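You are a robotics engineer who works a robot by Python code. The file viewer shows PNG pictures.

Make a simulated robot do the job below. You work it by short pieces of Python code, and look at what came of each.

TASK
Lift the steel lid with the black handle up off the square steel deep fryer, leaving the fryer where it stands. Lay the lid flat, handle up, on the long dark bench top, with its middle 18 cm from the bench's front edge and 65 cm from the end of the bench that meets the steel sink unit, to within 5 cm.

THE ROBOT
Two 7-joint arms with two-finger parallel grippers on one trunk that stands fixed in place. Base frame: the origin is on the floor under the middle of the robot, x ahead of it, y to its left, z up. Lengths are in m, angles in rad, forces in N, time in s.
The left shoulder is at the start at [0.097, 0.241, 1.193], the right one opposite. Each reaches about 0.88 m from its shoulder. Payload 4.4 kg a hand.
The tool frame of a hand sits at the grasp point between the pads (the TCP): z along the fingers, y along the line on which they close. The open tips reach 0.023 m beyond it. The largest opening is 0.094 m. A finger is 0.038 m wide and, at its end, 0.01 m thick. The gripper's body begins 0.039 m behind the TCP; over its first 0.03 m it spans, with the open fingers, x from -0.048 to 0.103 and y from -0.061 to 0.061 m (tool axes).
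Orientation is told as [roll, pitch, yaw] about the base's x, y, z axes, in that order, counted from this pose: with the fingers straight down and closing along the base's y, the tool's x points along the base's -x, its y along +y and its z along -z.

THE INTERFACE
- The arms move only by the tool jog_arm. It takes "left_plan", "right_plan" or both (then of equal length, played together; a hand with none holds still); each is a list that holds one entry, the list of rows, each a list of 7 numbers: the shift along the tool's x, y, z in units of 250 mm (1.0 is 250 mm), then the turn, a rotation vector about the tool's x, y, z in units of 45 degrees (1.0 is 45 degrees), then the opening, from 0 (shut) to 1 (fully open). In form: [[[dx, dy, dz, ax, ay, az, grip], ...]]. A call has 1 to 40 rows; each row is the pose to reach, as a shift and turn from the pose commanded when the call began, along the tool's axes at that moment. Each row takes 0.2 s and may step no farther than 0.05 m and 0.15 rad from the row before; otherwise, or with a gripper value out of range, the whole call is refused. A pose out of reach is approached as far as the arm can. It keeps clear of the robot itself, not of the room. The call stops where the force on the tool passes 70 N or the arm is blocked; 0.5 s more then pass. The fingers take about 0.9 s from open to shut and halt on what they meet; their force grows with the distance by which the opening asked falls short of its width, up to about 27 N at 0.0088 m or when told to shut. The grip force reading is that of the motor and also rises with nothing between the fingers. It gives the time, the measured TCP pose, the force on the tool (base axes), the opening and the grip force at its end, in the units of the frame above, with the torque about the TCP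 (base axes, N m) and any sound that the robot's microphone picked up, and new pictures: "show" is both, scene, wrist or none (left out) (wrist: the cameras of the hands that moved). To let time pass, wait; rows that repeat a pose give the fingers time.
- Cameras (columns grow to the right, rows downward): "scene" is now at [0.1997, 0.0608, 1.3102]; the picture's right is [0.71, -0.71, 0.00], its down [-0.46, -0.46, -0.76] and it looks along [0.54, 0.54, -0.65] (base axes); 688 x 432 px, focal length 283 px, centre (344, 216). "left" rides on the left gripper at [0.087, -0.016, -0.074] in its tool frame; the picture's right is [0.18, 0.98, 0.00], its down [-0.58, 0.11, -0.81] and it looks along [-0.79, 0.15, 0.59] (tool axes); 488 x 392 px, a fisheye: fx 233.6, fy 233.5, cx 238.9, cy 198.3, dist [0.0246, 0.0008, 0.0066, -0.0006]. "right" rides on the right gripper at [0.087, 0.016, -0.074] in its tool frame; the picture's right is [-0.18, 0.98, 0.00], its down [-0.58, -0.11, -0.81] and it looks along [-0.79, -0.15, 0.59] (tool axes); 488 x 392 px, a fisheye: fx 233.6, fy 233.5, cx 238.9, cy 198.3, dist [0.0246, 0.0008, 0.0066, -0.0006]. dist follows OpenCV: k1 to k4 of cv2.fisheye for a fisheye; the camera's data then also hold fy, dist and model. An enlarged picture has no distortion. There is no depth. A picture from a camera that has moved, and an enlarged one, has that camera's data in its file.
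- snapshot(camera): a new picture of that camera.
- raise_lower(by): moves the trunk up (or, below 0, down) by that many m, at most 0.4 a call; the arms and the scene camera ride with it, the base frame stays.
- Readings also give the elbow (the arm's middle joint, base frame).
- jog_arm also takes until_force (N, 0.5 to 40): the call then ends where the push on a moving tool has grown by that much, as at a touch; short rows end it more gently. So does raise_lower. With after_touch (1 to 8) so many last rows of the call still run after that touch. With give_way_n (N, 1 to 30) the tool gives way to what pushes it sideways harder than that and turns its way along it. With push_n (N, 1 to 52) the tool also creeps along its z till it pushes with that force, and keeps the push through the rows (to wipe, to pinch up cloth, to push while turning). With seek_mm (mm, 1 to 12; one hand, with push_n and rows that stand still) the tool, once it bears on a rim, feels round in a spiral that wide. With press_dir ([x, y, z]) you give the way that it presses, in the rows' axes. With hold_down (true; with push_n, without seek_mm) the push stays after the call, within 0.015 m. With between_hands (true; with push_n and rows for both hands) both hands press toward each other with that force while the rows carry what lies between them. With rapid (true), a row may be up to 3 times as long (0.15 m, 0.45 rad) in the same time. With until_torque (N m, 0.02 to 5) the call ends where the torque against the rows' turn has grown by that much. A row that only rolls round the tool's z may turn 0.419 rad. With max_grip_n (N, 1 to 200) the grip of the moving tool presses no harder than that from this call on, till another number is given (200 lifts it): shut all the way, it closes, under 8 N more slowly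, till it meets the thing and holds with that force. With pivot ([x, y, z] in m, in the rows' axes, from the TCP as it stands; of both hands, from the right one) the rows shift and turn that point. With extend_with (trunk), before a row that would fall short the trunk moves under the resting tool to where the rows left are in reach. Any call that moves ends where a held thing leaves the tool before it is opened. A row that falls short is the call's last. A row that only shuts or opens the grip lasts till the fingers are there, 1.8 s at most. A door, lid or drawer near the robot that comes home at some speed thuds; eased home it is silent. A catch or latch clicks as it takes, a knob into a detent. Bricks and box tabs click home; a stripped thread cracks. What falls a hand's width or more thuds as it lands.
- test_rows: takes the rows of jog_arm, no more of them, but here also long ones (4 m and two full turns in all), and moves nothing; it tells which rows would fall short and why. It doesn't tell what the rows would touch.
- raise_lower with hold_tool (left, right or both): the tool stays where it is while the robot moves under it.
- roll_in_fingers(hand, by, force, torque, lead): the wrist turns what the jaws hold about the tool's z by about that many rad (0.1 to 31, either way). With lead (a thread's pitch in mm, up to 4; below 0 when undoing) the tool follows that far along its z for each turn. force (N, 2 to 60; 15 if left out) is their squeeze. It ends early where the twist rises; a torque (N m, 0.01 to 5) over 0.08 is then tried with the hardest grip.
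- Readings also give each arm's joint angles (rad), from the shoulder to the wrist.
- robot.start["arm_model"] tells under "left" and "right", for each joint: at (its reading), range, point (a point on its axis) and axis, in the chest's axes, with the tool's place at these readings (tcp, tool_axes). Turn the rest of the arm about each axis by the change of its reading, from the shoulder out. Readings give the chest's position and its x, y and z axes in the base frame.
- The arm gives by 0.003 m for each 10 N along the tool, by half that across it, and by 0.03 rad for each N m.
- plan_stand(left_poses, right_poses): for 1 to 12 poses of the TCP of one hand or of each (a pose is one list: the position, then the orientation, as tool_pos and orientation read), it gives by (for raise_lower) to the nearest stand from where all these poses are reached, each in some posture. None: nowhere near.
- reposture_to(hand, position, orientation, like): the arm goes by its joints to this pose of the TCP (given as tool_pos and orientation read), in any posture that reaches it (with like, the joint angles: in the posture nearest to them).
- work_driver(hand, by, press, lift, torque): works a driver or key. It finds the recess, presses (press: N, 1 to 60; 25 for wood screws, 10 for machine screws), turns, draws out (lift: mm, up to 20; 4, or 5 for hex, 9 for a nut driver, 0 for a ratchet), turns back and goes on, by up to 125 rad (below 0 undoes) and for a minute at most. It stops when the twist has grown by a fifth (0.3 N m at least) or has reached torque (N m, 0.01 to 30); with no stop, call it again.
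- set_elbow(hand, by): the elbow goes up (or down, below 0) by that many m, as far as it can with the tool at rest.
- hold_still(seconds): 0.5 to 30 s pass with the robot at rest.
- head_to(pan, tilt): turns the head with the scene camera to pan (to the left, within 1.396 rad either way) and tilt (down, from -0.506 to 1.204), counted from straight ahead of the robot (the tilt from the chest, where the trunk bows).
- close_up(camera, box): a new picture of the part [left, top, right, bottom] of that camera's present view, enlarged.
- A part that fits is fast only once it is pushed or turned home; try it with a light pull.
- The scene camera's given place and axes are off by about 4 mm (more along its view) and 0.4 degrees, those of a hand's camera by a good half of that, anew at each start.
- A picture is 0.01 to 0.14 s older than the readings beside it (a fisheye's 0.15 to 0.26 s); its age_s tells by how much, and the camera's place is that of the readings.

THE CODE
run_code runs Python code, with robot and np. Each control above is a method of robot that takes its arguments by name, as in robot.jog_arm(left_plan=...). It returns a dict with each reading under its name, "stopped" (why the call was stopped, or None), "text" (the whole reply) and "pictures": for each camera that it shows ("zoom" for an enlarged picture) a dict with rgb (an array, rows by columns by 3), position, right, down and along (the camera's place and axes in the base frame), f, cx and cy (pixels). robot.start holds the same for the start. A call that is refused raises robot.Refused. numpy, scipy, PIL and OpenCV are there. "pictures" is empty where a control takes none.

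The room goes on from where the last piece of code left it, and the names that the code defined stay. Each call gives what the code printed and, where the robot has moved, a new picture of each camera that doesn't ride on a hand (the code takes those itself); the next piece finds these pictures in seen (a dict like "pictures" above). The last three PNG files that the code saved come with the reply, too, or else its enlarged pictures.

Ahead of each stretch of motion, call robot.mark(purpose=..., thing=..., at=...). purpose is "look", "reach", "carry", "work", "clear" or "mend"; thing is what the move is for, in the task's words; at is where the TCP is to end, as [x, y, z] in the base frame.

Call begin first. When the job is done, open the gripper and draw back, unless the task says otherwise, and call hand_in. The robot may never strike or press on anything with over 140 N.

Request:
begin()

```text
The code runs in /workdir/runs/start0.
t: 0.0
left_tool_pos: [0.2929, 0.4238, 1.3085]
left_orientation: [-0.005, -0.003, -0.004]
left_wrist_force: [0.3, 0.9, -1.1]
left_wrist_torque: [-0.03, 0.02, 0.0]
left_grip_width: 0.0941
left_finger_force: 0.1
left_joint angles: [-1.161, 1.581, 2.145, 2.196, 2.293, -2.011, 0.675]
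left_elbow: [0.0423, 0.5958, 1.3034]
right_tool_pos: [0.4592, 0.0015, 1.3263]
right_orientation: [0.001, 0.0, 0.001]
right_wrist_force: [0.0, -0.4, -0.3]
right_wrist_torque: [-0.02, 0.05, -0.03]
right_grip_width: 0.0939
right_finger_force: 0.0
right_joint angles: [2.204, 0.831, -1.047, 1.834, -0.99, 1.829, -1.503]
right_elbow: [0.4534, -0.3313, 1.3838]
trunk travel left (down, up): [-0.189, 0.199]
chest position: [0.0931, -0.0003, 1.1807]
chest axes: [[0.9691, 0.0002, -0.2468], [-0.0002, 1.0, 0.0], [0.2468, 0.0, 0.9691]]
head pan, tilt: [0.787, 0.702]
at 0 s; pictures: scene
```

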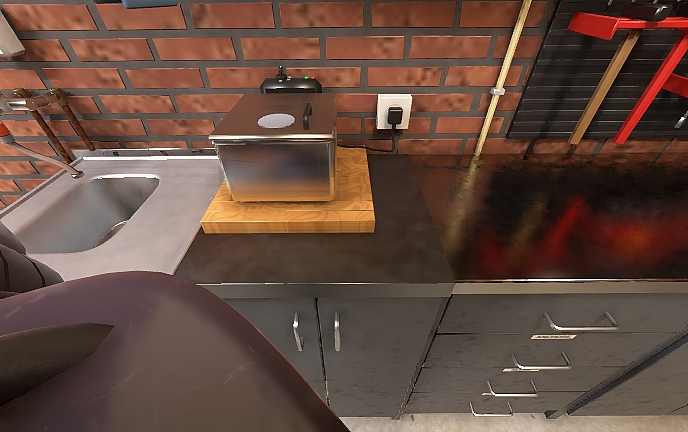

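```python
s=robot.start
print(s.keys())
for k,v in s['pictures'].items():
    print(k,{a:b for a,b in v.items() if a!='rgb'})
print(s['arm_model'])
from PIL import Image
p=s['pictures']['scene']
Image.fromarray(p['rgb']).resize((1376,864),Image.LANCZOS).save('s0.png')
r=robot.close_up(camera='scene',box=[190,55,390,245])
z=r['pictures']['zoom'];print({a:b for a,b in z.items() if a!='rgb'}, z['rgb'].shape)
Image.fromarray(z['rgb']).save('z0.png')
```

```text
dict_keys(['stopped', 'text', 't', 'left_tool_pos', 'left_orientation', 'left_wrist_force', 'left_wrist_torque', 'left_grip_width', 'left_finger_force', 'left_joint angles', 'left_elbow', 'right_tool_pos', 'right_orientation', 'right_wrist_force', 'right_wrist_torque', 'right_grip_width', 'right_finger_force', 'right_joint angles', 'right_elbow', 'trunk travel left (down, up)', 'chest position', 'chest axes', 'head pan, tilt', 'pictures', 'arm_model'])
scene {'position': array([0.1997, 0.0608, 1.3102]), 'right': array([ 0.7086, -0.7056,  0.    ]), 'down': array([-0.4551, -0.4571, -0.7642]), 'along': array([ 0.5392,  0.5415, -0.645 ]), 'f': 282.9, 'cx': 344.0, 'cy': 216.0, 'age_s': 0.045}
right {'position': array([0.3707, 0.0171, 1.4005]), 'right': array([0.1852, 0.9827, 0.0017]), 'down': array([ 0.5812, -0.111 ,  0.8061]), 'along': array([ 0.7924, -0.1483, -0.5918]), 'f': 233.6, 'cx': 238.9, 'cy': 198.3, 'fy': 233.5, 'dist': array([ 0.0246,  0.0008,  0.0066, -0.0006]), 'model': 'fisheye', 'age_s': 0.186}
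left {'position': array([0.2051, 0.409 , 1.3804]), 'right': array([-0.1837,  0.983 , -0.0028]), 'down': array([0.5781, 0.1103, 0.8084]), 'along': array([ 0.795 ,  0.147 , -0.5885]), 'f': 233.6, 'cx': 238.9, 'cy': 198.3, 'fy': 233.5, 'dist': array([ 0.0246,  0.0008,  0.0066, -0.0006]), 'model': 'fisheye', 'age_s': 0.196}
{'left': {'at': [-1.15995, 1.58109, 2.14431, 2.19597, 2.29424, -2.0101, 0.67597], 'range': [[-1.15192, 2.96706], [-0.40143, 2.56563], [-2.56563, 2.56563], [0.03491, 2.51327], [-2.86234, 2.86234], [-2.00713, 2.00713], [-3.00197, 3.00197]], 'point': [[0.02, 0.1708, 0.0], [0.0, 0.2409, 0.0125], [-0.0294, 0.3475, 0.0321], [-0.0816, 0.5959, 0.1048], [-0.0149, 0.5575, 0.1903], [0.1205, 0.4245, 0.329], [0.1342, 0.4243, 0.2757]], 'axis': [[0.0, -0.9553, -0.2955], [0.3993, 0.2709, -0.8759], [0.2619, -0.9492, -0.1742], [0.8121, 0.3143, -0.4916], [-0.5761, 0.5659, -0.5899], [-0.6071, -0.7794, -0.1548], [-0.2504, 0.0028, 0.9682]], 'slides': [False, False, False, False, False, False, False], 'tcp': [0.161, 0.424, 0.1721], 'tool_axes': [[-0.9682, 0.0011, -0.2504], [0.0018, 1.0, -0.0024], [0.2504, -0.0028, -0.9682]]}, 'right': {'at': [2.20383, 0.83025, -1.04632, 1.83417, -0.99013, 1.82963, -1.5029], 'range': [[-1.15192, 2.96706], [-0.40143, 2.56563], [-2.56563, 2.56563], [0.03491, 2.51327], [-2.86234, 2.86234], [-2.00713, 2.00713], [-3.00197, 3.00197]], 'point': [[0.02, -0.1708, 0.0], [0.0376, -0.2345, 0.0332], [0.1157, -0.2718, 0.1048], [0.2998, -0.3301, 0.2848], [0.3076, -0.2262, 0.3334], [0.278, 0.0005, 0.388], [0.2916, 0.0005, 0.3347]], 'axis': [[0.0, -0.9553, 0.2955], [0.5916, -0.2383, -0.7702], [0.6955, -0.3324, 0.637], [-0.7163, -0.2507, 0.6513], [-0.1262, 0.9644, 0.2324], [-0.9668, -0.067, -0.2466], [0.2472, 0.0005, -0.969]], 'slides': [False, False, False, False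, False, False, False], 'tcp': [0.318, 0.0006, 0.231], 'tool_axes': [[-0.969, 0.0007, -0.2472], [0.0006, 1.0, 0.0006], [0.2472, 0.0005, -0.969]]}}
{'position': array([0.1997, 0.0608, 1.3102]), 'right': array([ 0.7086, -0.7056,  0.    ]), 'down': array([-0.4551, -0.4571, -0.7642]), 'along': array([ 0.5392,  0.5415, -0.645 ]), 'f': 643.2, 'cx': 466.8, 'cy': 366.1, 'age_s': 0.045} (432, 688, 3)
at 0 s; pictures: s0.png, z0.png
```

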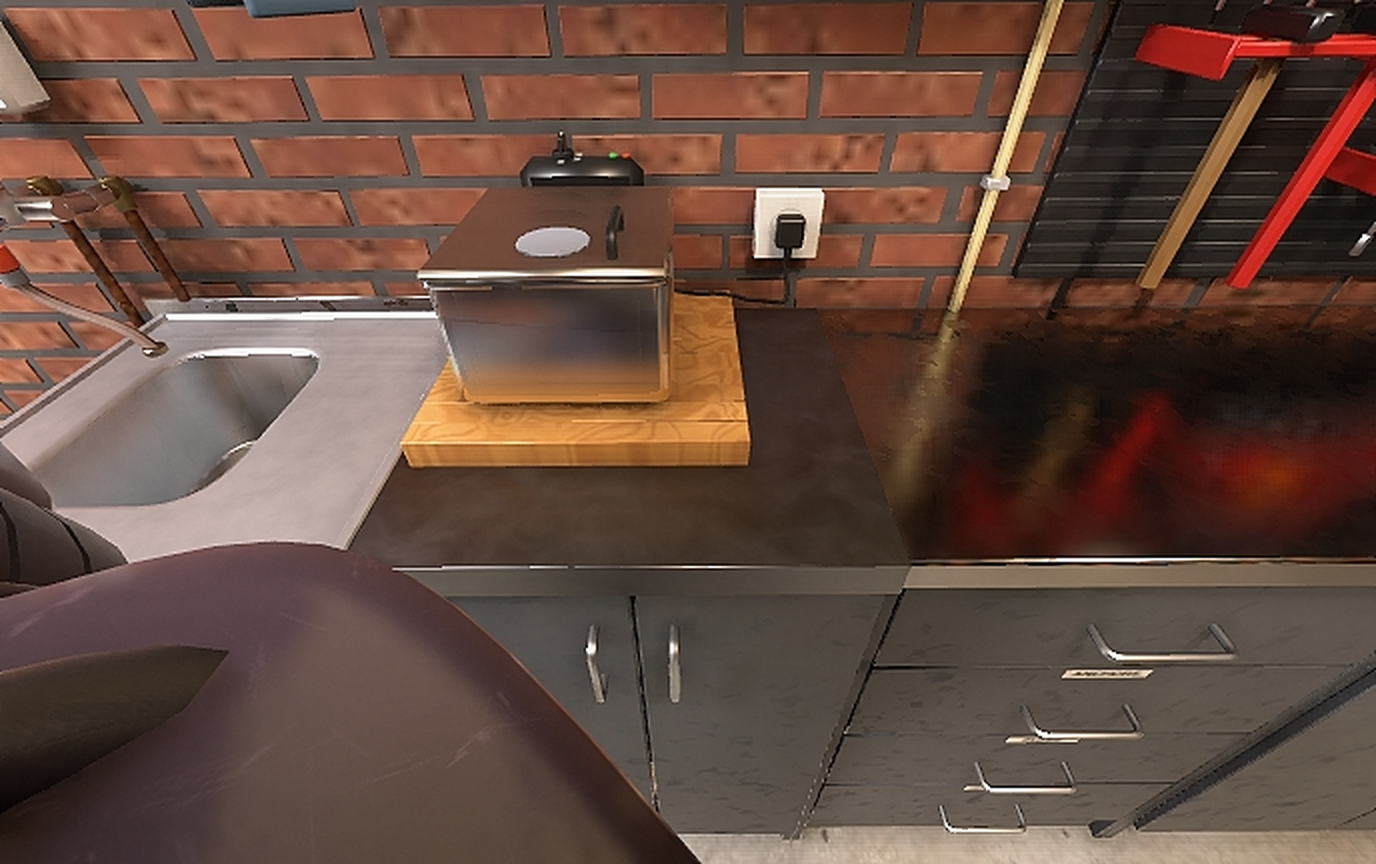

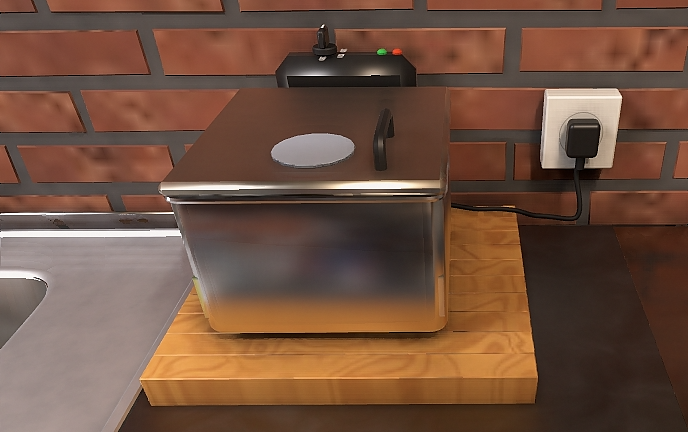

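```python
for k in ['left','right']:
    Image.fromarray(s['pictures'][k]['rgb']).resize((976,784),Image.LANCZOS).save(k+'0.png')
r=robot.close_up(camera='scene',box=[250,85,350,150])
z=r['pictures']['zoom'];print({a:b for a,b in z.items() if a!='rgb'}, z['rgb'].shape)
zs1=z
Image.fromarray(z['rgb']).resize((1376,864),Image.LANCZOS).save('z1.png')
```

```text
{'position': array([0.1997, 0.0608, 1.3102]), 'right': array([ 0.7086, -0.7056,  0.    ]), 'down': array([-0.4551, -0.4571, -0.7642]), 'along': array([ 0.5392,  0.5415, -0.645 ]), 'f': 1880.2, 'cx': 636.4, 'cy': 870.6, 'age_s': 0.045} (432, 688, 3)
at 0 s; pictures: left0.png, right0.png, z1.png
```

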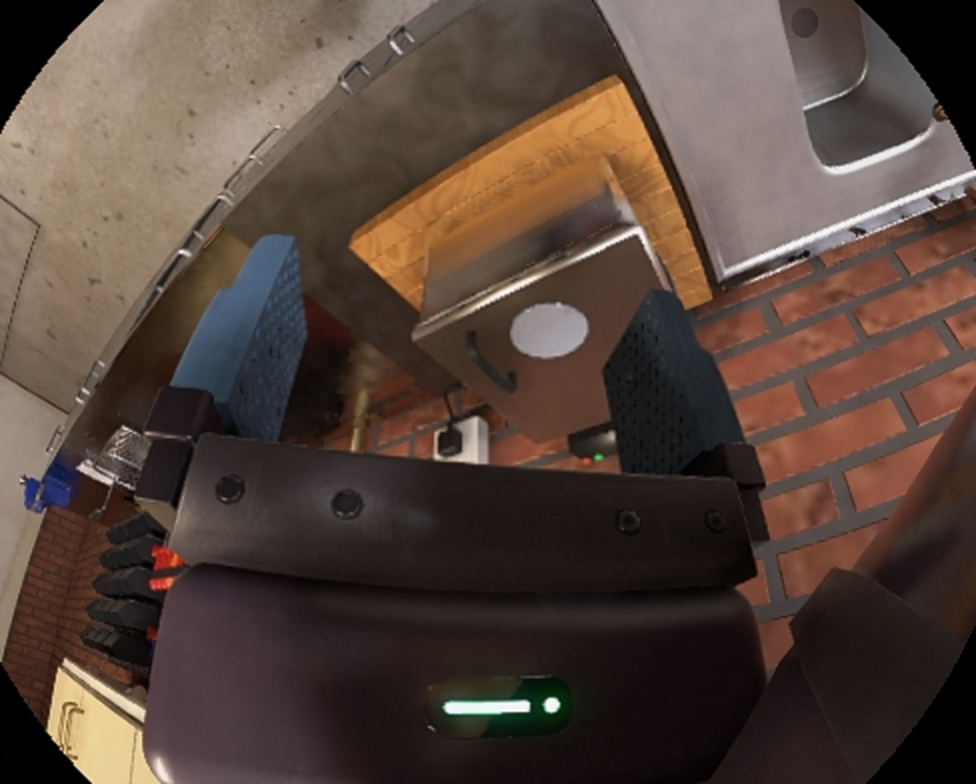

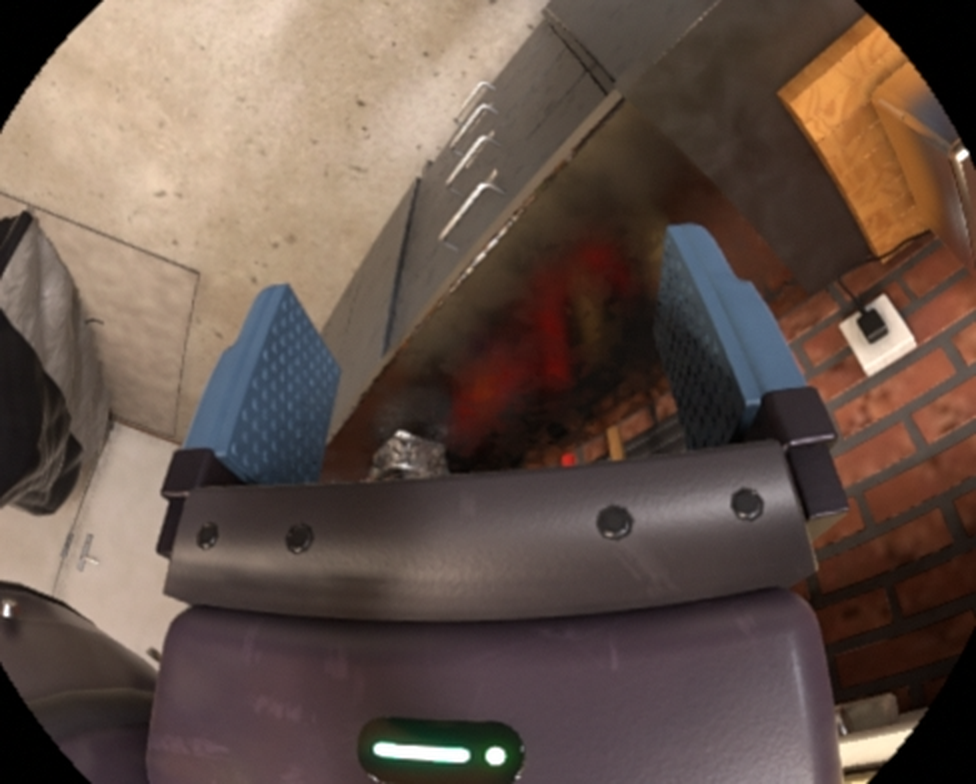

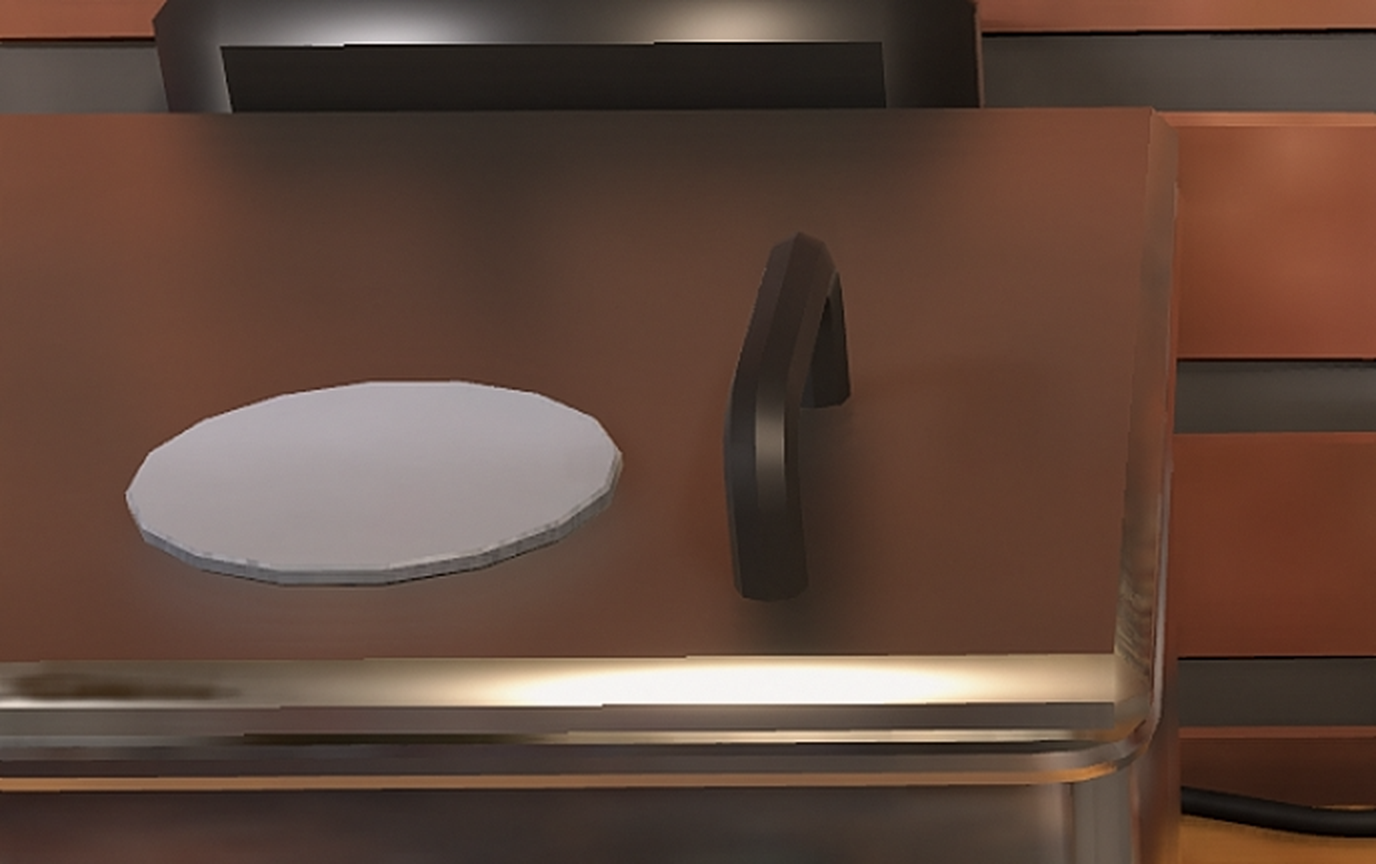

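```python
def cu(cam,box,name,sc=2):
    r=robot.close_up(camera=cam,box=box)
    z=r['pictures']['zoom']
    h,w=z['rgb'].shape[:2]
    Image.fromarray(z['rgb']).resize((w*sc,h*sc),Image.LANCZOS).save(name+'.png')
    print(name,{a:b for a,b in z.items() if a!='rgb'}, z['rgb'].shape)
    return z
zl1=cu('left',[195,100,345,230],'zl1')
zl2=cu('left',[100,0,370,200],'zl2')
zr1=cu('right',[280,0,488,170],'zr1')
```

```text
zl1 {'position': array([0.2051, 0.409 , 1.3804]), 'right': array([-0.1837,  0.983 , -0.0028]), 'down': array([0.5781, 0.1103, 0.8084]), 'along': array([ 0.795 ,  0.147 , -0.5885]), 'f': 679.6, 'cx': 136.7, 'cy': 356.8, 'age_s': 0.196} (488, 488, 3)
zl2 {'position': array([0.2051, 0.409 , 1.3804]), 'right': array([-0.1837,  0.983 , -0.0028]), 'down': array([0.5781, 0.1103, 0.8084]), 'along': array([ 0.795 ,  0.147 , -0.5885]), 'f': 280.5, 'cx': 253.1, 'cy': 423.5, 'age_s': 0.196} (488, 488, 3)
zr1 {'position': array([0.3707, 0.0171, 1.4005]), 'right': array([0.1852, 0.9827, 0.0017]), 'down': array([ 0.5812, -0.111 ,  0.8061]), 'along': array([ 0.7924, -0.1483, -0.5918]), 'f': 241.4, 'cx': -29.9, 'cy': 517.5, 'age_s': 0.186} (488, 488, 3)
at 0 s; pictures: zl1.png, zl2.png, zr1.png
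```

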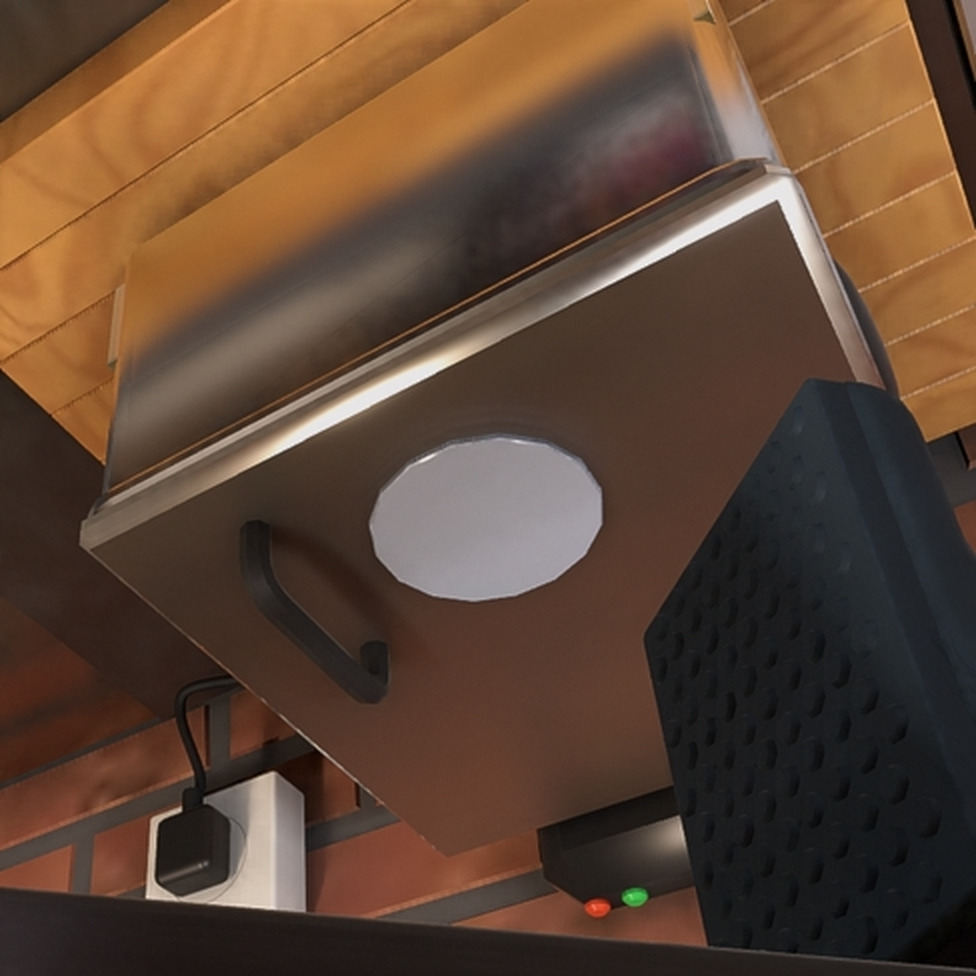

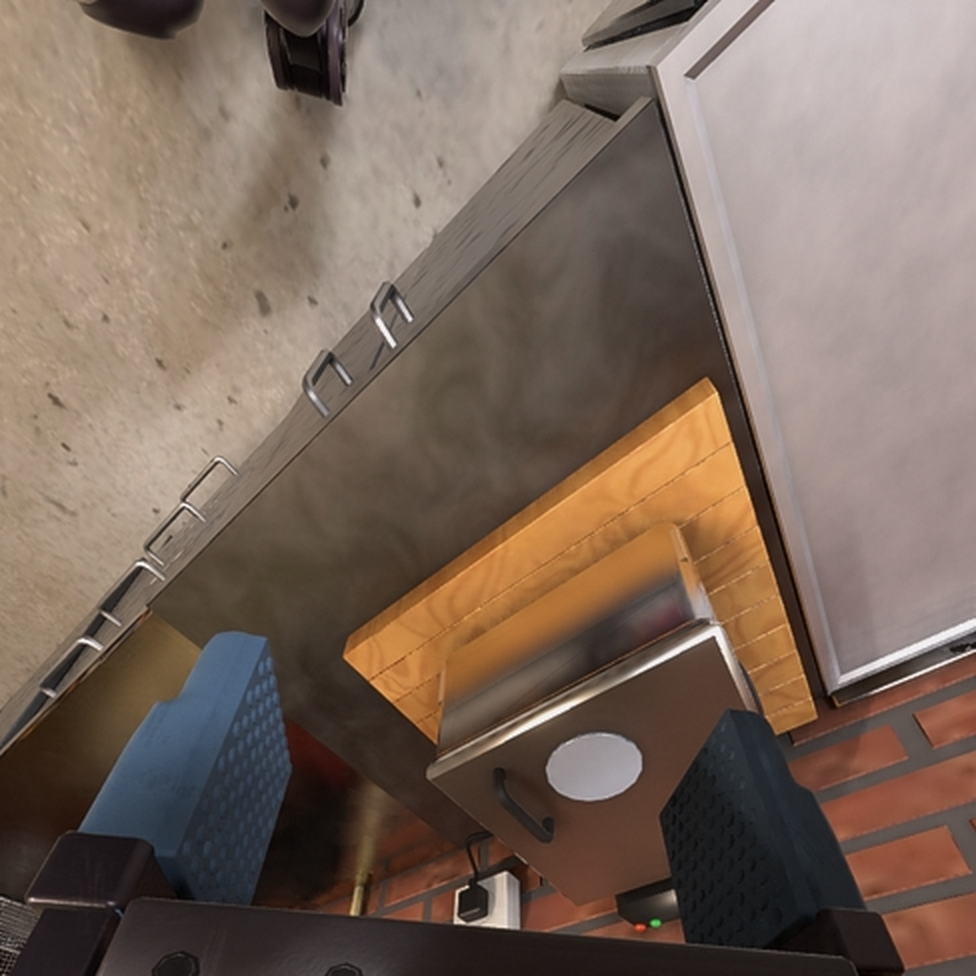

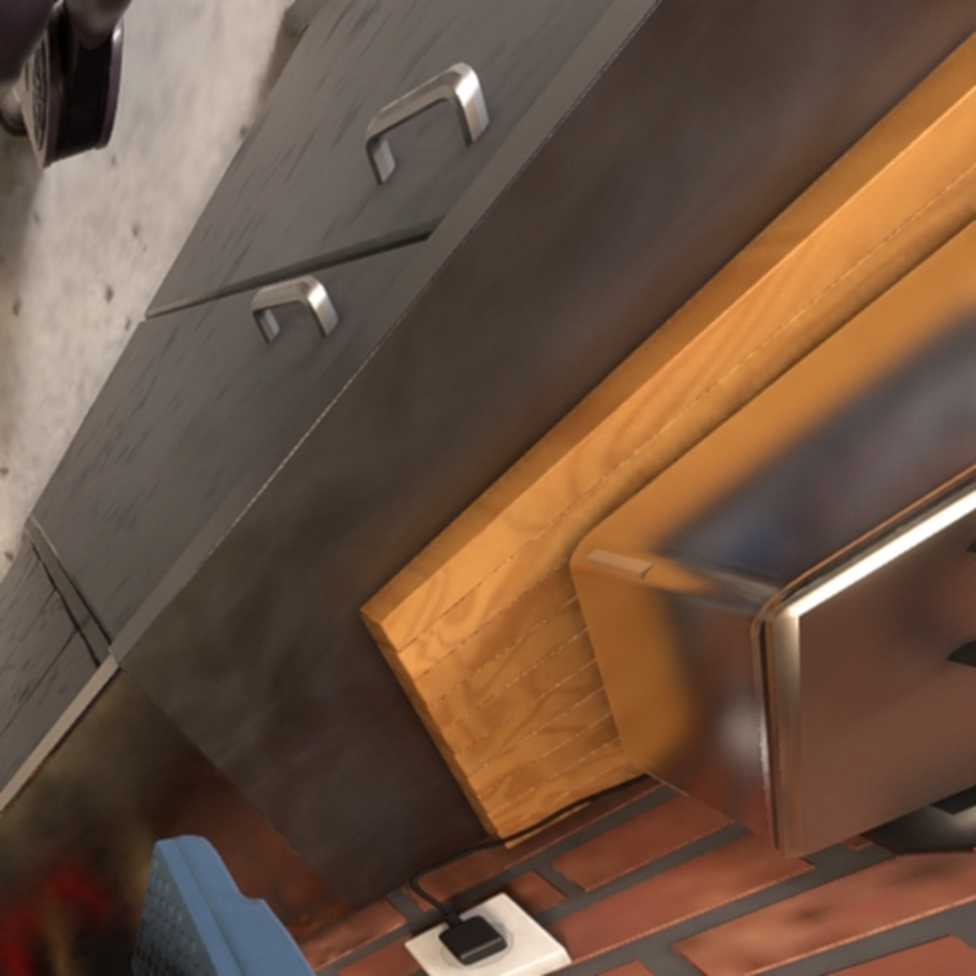

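```python
S0=s['pictures']['scene']
def ray(c,u,v,sc=2):
    u=u/sc;v=v/sc
    d=c['along']+c['right']*(u-c['cx'])/c['f']+c['down']*(v-c['cy'])/c.get('fy',c['f'])
    return np.array(c['position']),d/np.linalg.norm(d)
def tri(*rs):
    A=np.zeros((3,3));b=np.zeros(3)
    for o,d in rs:
        M=np.eye(3)-np.outer(d,d);A+=M;b+=M@o
    p=np.linalg.solve(A,b)
    return p.round(4),[round(float(np.linalg.norm(np.cross(p-o,d))),4) for o,d in rs]
def onz(r,z):
    o,d=r;return (o+d*(z-o[2])/d[2]).round(4)
print('bench joint front',tri(ray(S0,910,565),ray(zl2,150,608),ray(zr1,121,665)))
print('board FR top',tri(ray(S0,750,442),ray(zl2,344,656),ray(zr1,380,625)))
print('board FR bot',tri(ray(S0,748,465),ray(zl2,348,636),ray(zr1,360,608)))
print('board FL top',tri(ray(S0,401,443),ray(zl2,718,392)))
print('board FL bot',tri(ray(S0,410,467),ray(zl2,707,377)))
print('lid FR top',tri(ray(zs1,1114,653),ray(zl1,92,550),ray(zr1,800,615)))
print('lid BR top',tri(ray(zs1,1152,108),ray(zl1,448,856),ray(zr1,803,856)))
print('handle front foot',tri(ray(zs1,770,590),ray(zl1,256,528)))
print('handle back foot',tri(ray(zs1,822,398),ray(zl1,374,650)))
print('disc',tri(ray(zs1,374,476),ray(zl1,487,519)))
zs2=cu('scene',[195,80,355,160],'zs2')
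zs3=cu('scene',[150,140,480,310],'zs3')
zs4=cu('scene',[400,120,688,310],'zs4')
```

```text
bench joint front (array([0.5434, 0.1404, 0.9072]), [0.004, 0.002, 0.0029])
board FR top (array([0.5398, 0.319 , 0.9399]), [0.0028, 0.0019, 0.0017])
board FR bot (array([0.5372, 0.3175, 0.9114]), [0.0033, 0.0014, 0.0021])
board FL top (array([0.2958, 0.5607, 0.9398]), [0.0002, 0.0002])
board FL bot (array([0.2954, 0.5605, 0.908 ]), [0.001, 0.001])
lid FR top (array([0.5141, 0.4095, 1.1006]), [0.0025, 0.002, 0.0016])
lid BR top (array([0.6741, 0.5691, 1.1007]), [0.0016, 0.0039, 0.0026])
handle front foot (array([0.4964, 0.4569, 1.0993]), [0.0017, 0.0017])
handle back foot (array([0.5457, 0.5053, 1.0996]), [0.0017, 0.0017])
disc (array([0.4774, 0.522 , 1.1021]), [0.0018, 0.0018])
zs2 {'position': array([0.1997, 0.0608, 1.3102]), 'right': array([ 0.7086, -0.7056,  0.    ]), 'down': array([-0.4551, -0.4571, -0.7642]), 'along': array([ 0.5392,  0.5415, -0.645 ]), 'f': 1216.5, 'cx': 640.7, 'cy': 628.8, 'age_s': 0.045} (432, 688, 3)
zs3 {'position': array([0.1997, 0.0608, 1.3102]), 'right': array([ 0.7086, -0.7056,  0.    ]), 'down': array([-0.4551, -0.4571, -0.7642]), 'along': array([ 0.5392,  0.5415, -0.645 ]), 'f': 589.8, 'cx': 404.5, 'cy': 197.2, 'age_s': 0.045} (432, 688, 3)
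zs4 {'position': array([0.1997, 0.0608, 1.3102]), 'right': array([ 0.7086, -0.7056,  0.    ]), 'down': array([-0.4551, -0.4571, -0.7642]), 'along': array([ 0.5392,  0.5415, -0.645 ]), 'f': 643.2, 'cx': -94.1, 'cy': 218.3, 'age_s': 0.045} (432, 688, 3)
at 0 s; pictures: zs2.png, zs3.png, zs4.png
```

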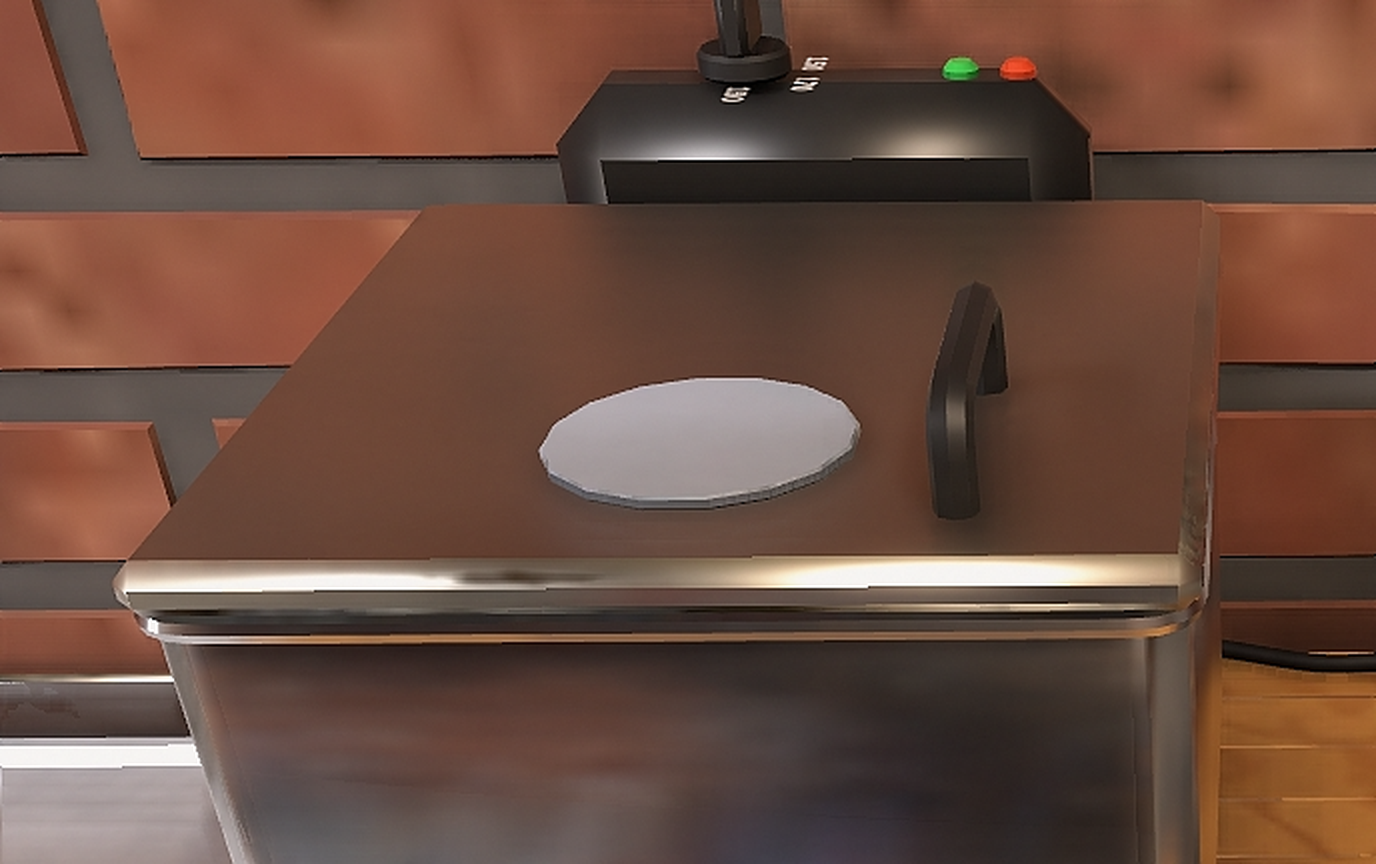

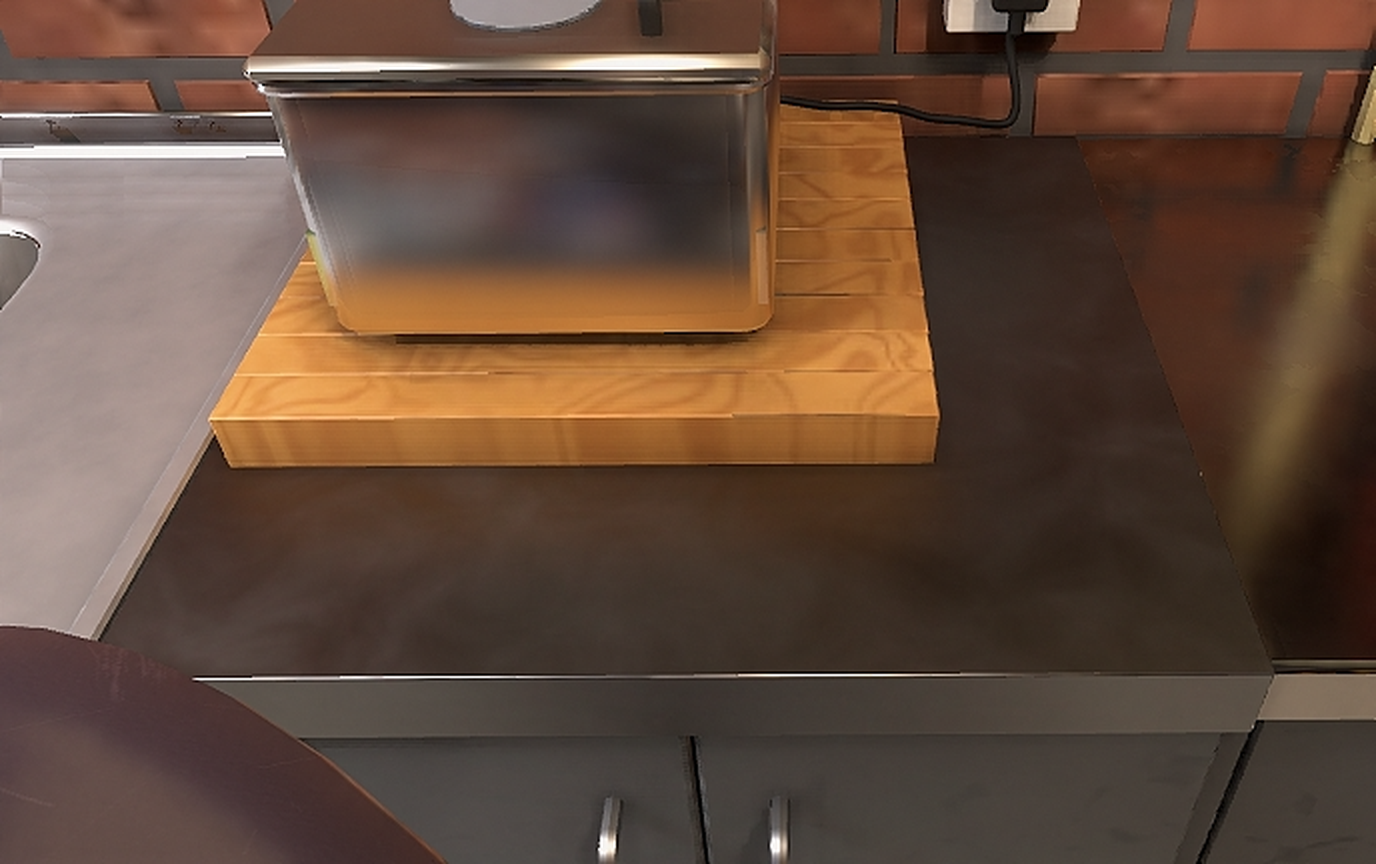

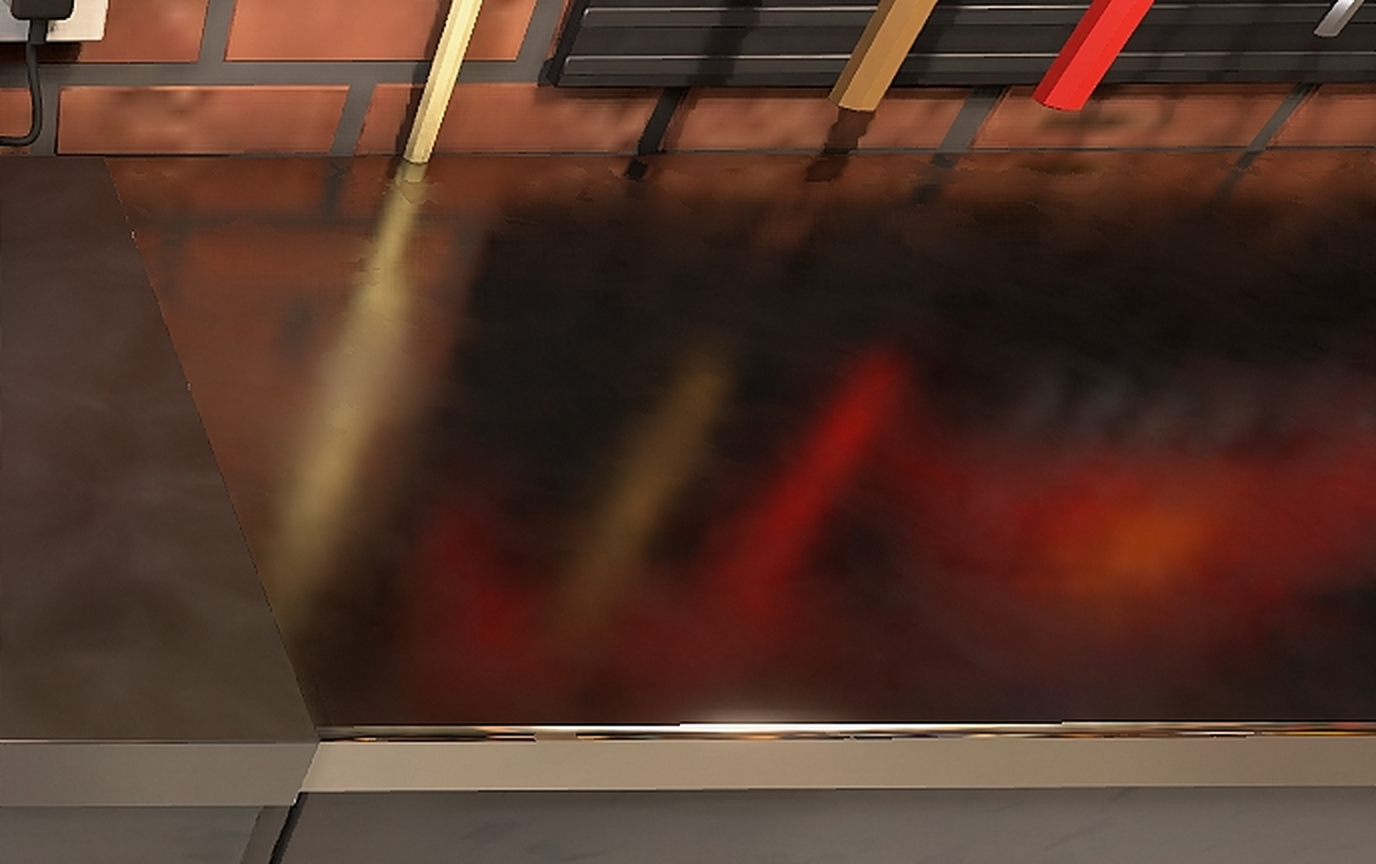

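```python
ZB=0.908
print('lid FL top',tri(ray(zs2,129,559),ray(zl1,778,201)))
for n,uv in dict(FL=(129,559),FR=(1178,553),BR=(1203,201),BL=(424,207)).items():
    print(n,onz(ray(zs2,*uv),1.1))
for n,uv in dict(FL=(778,201),FR=(92,550),BR=(448,856)).items():
    print(n,'left',onz(ray(zl1,*uv),1.1))
print('bench corner L (left cam)',onz(ray(zl2,655,98),ZB))
print('bench left edge (left cam)',onz(ray(zl2,722,335),ZB),onz(ray(zl2,826,695),ZB))
print('bench left edge (scene)',onz(ray(zs3,101,636),ZB),onz(ray(zs3,212,440),ZB))
print('front edge scene',onz(ray(zs3,200,679),ZB),onz(ray(zs3,1273,674),ZB),onz(ray(zs4,1370,735),ZB))
print('front edge left',onz(ray(zl2,150,608),ZB),onz(ray(zl2,400,352),ZB))
print('joint back',onz(ray(zs3,1077,138),ZB))
print('pipe',onz(ray(zs4,416,162),ZB))
print('joint front',tri(ray(zs3,1273,674),ray(zl2,150,608),ray(zr1,121,665)))
print('green',tri(ray(zs2,960,67),ray(zl1,635,897)),'red',tri(ray(zs2,1018,67),ray(zl1,597,908)))
print('ctrl box corner',tri(ray(zs2,1090,135),ray(zl1,543,877)))
zl3=cu('left',[225,157,270,202],'zl3')
zl4=cu('left',[255,180,320,240],'zl4')
zl5=cu('left',[285,85,350,160],'zl5')
```

```text
lid FL top (array([0.3641, 0.556 , 1.1009]), [0.0, 0.0])
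FL [0.3648 0.5582 1.1   ]
FR [0.5177 0.41   1.1   ]
BR [0.679  0.5728 1.1   ]
BL [0.524  0.7198 1.1   ]
FL left [0.3646 0.5565 1.1   ]
FR left [0.5119 0.41   1.1   ]
BR left [0.6678 0.5674 1.1   ]
bench corner L (left cam) [0.1979 0.4827 0.908 ]
bench left edge (left cam) [0.2751 0.5601 0.908 ] [0.5167 0.8045 0.908 ]
bench left edge (scene) [0.2101 0.4981 0.908 ] [0.2969 0.5861 0.908 ]
front edge scene [0.2305 0.4466 0.908 ] [0.5454 0.1366 0.908 ] [ 0.8316 -0.1443  0.908 ]
front edge left [0.5427 0.1431 0.908 ] [0.3212 0.3595 0.908 ]
joint back [0.8708 0.4644 0.908 ]
pipe [1.0086 0.3176 0.908 ]
joint front (array([0.5436, 0.1401, 0.9066]), [0.0042, 0.002, 0.0031])
green (array([0.6436, 0.6331, 1.1277]), [0.0024, 0.0024]) red (array([0.6549, 0.622 , 1.1277]), [0.0024, 0.0024])
ctrl box corner (array([0.6643, 0.6047, 1.1111]), [0.0031, 0.0031])
zl3 {'position': array([0.2051, 0.409 , 1.3804]), 'right': array([-0.1837,  0.983 , -0.0028]), 'down': array([0.5781, 0.1103, 0.8084]), 'along': array([ 0.795 ,  0.147 , -0.5885]), 'f': 1820.4, 'cx': 175.3, 'cy': 393.2, 'age_s': 0.196} (488, 488, 3)
zl4 {'position': array([0.2051, 0.409 , 1.3804]), 'right': array([-0.1837,  0.983 , -0.0028]), 'down': array([0.5781, 0.1103, 0.8084]), 'along': array([ 0.795 ,  0.147 , -0.5885]), 'f': 1653.5, 'cx': -114.8, 'cy': 156.5, 'age_s': 0.196} (488, 488, 3)
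zl5 {'position': array([0.2051, 0.409 , 1.3804]), 'right': array([-0.1837,  0.983 , -0.0028]), 'down': array([0.5781, 0.1103, 0.8084]), 'along': array([ 0.795 ,  0.147 , -0.5885]), 'f': 1219.4, 'cx': -218.1, 'cy': 691.9, 'age_s': 0.196} (488, 488, 3)
at 0 s; pictures: zl3.png, zl4.png, zl5.png
```

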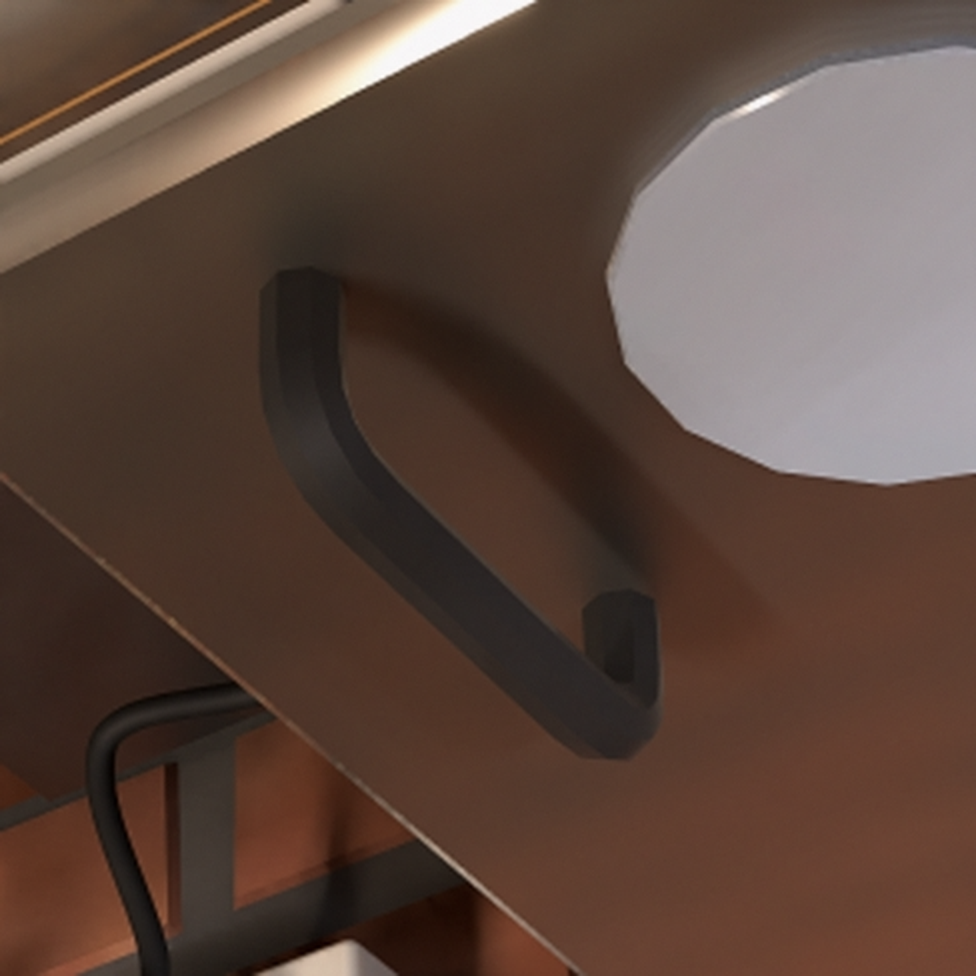

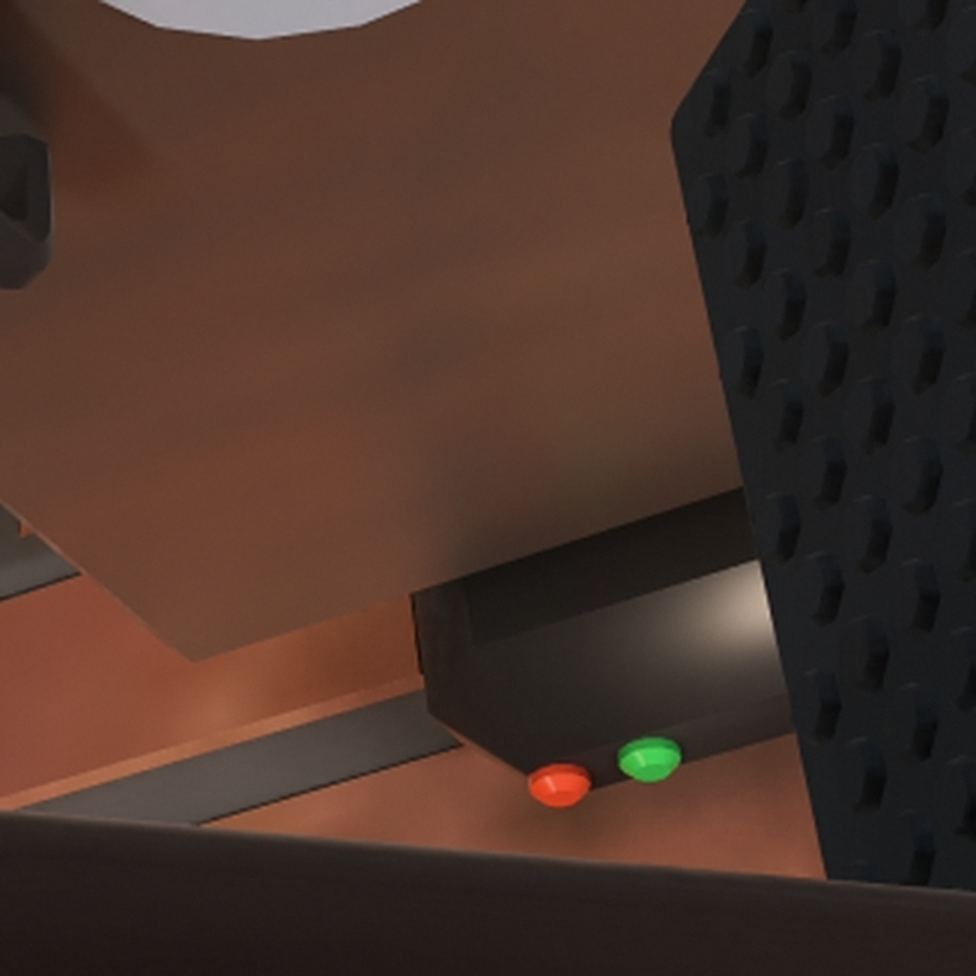

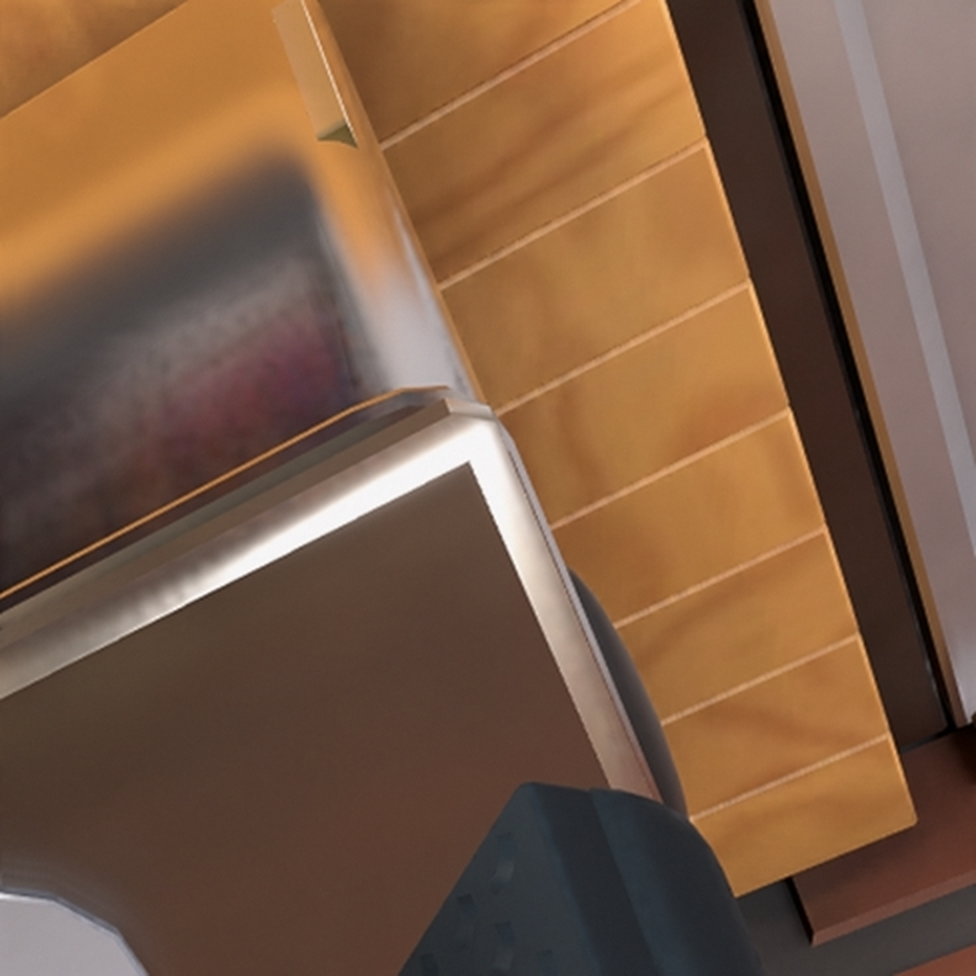

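```python
U=np.array([0.712,-0.702,0]);U/=np.linalg.norm(U);W=np.array([-U[1],U[0],0]);O=np.array([0.197,0.481,0])
def B(p): p=np.array(p);return np.array([(p-O)@U,(p-O)@W,p[2]]).round(4)
def onu(r,u):
    o,d=r;t=(u-(o-O)@U)/(d@U);return o+d*t
ff=tri(ray(zs1,771,588),ray(zl3,302,292));bf=tri(ray(zs1,820,397),ray(zl3,619,608))
print(ff,B(ff[0]),bf,B(bf[0]))
uh=(B(onz(ray(zl3,302,292),1.1))[0]+B(onz(ray(zl3,619,608),1.1))[0])/2
print(uh,B(onz(ray(zl3,302,292),1.1)),B(onz(ray(zl3,619,608),1.1)))
for uv in [(302,292),(302,385),(325,465),(470,605),(600,715),(622,705),(620,660),(619,608)]:
    print(uv,B(onu(ray(zl3,*uv),uh)))
print('width',np.linalg.norm(onz(ray(zs1,735,588),1.1)-onz(ray(zs1,807,586),1.1)))
for p in [(0.3641,0.556,1.1),(0.5141,0.4095,1.1),(0.6741,0.5691,1.1),(0.6643,0.6047,1.111),(0.5398,0.319,0.94),(0.5436,0.1401,0.907)]: print(B(p))
print('ctrl front top',B(tri(ray(zs2,1029,157),ray(zl4,472,646))[0]))
zr2=cu('right',[380,250,488,392],'zr2')
zl6=cu('left',[340,180,488,392],'zl6')
zs5=cu('scene',[290,115,350,155],'zs5')
```

```text
(array([0.4965, 0.4567, 1.0996]), [0.0016, 0.0016]) [0.2303 0.193  1.0996] (array([0.5446, 0.5047, 1.0998]), [0.0021, 0.0021]) [0.2309 0.2609 1.0998]
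0.22849999999999998 [0.2284 0.1911 1.1   ] [0.2286 0.2584 1.1   ]
(302, 292) [0.2285 0.1913 1.0998]
(302, 385) [0.2285 0.1915 1.1134]
(325, 465) [0.2285 0.1959 1.1217]
(470, 605) [0.2285 0.2244 1.1222]
(600, 715) [0.2285 0.2524 1.1202]
(622, 705) [0.2285 0.2578 1.1154]
(620, 660) [0.2285 0.2579 1.1085]
(619, 608) [0.2285 0.2583 1.1001]
width 0.009708243919473796
[0.0663 0.1707 1.1   ]
[0.276  0.1717 1.1   ]
[0.2779 0.3977 1.1   ]
[0.2459 0.4162 1.111 ]
[0.3578 0.1253 0.94  ]
[4.862e-01 6.000e-04 9.070e-01]
ctrl front top [0.2304 0.4014 1.1101]
zr2 {'position': array([0.3707, 0.0171, 1.4005]), 'right': array([0.1852, 0.9827, 0.0017]), 'down': array([ 0.5812, -0.111 ,  0.8061]), 'along': array([ 0.7924, -0.1483, -0.5918]), 'f': 258.2, 'cx': -65.9, 'cy': -65.9, 'age_s': 0.186} (488, 488, 3)
zl6 {'position': array([0.2051, 0.409 , 1.3804]), 'right': array([-0.1837,  0.983 , -0.0028]), 'down': array([0.5781, 0.1103, 0.8084]), 'along': array([ 0.795 ,  0.147 , -0.5885]), 'f': 215.2, 'cx': 26.2, 'cy': 26.2, 'age_s': 0.196} (488, 488, 3)
zs5 {'position': array([0.1997, 0.0608, 1.3102]), 'right': array([ 0.7086, -0.7056,  0.    ]), 'down': array([-0.4551, -0.4571, -0.7642]), 'along': array([ 0.5392,  0.5415, -0.645 ]), 'f': 3055.4, 'cx': 603.2, 'cy': 1090.8, 'age_s': 0.045} (432, 688, 3)
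at 0 s; pictures: zr2.png, zl6.png, zs5.png
```

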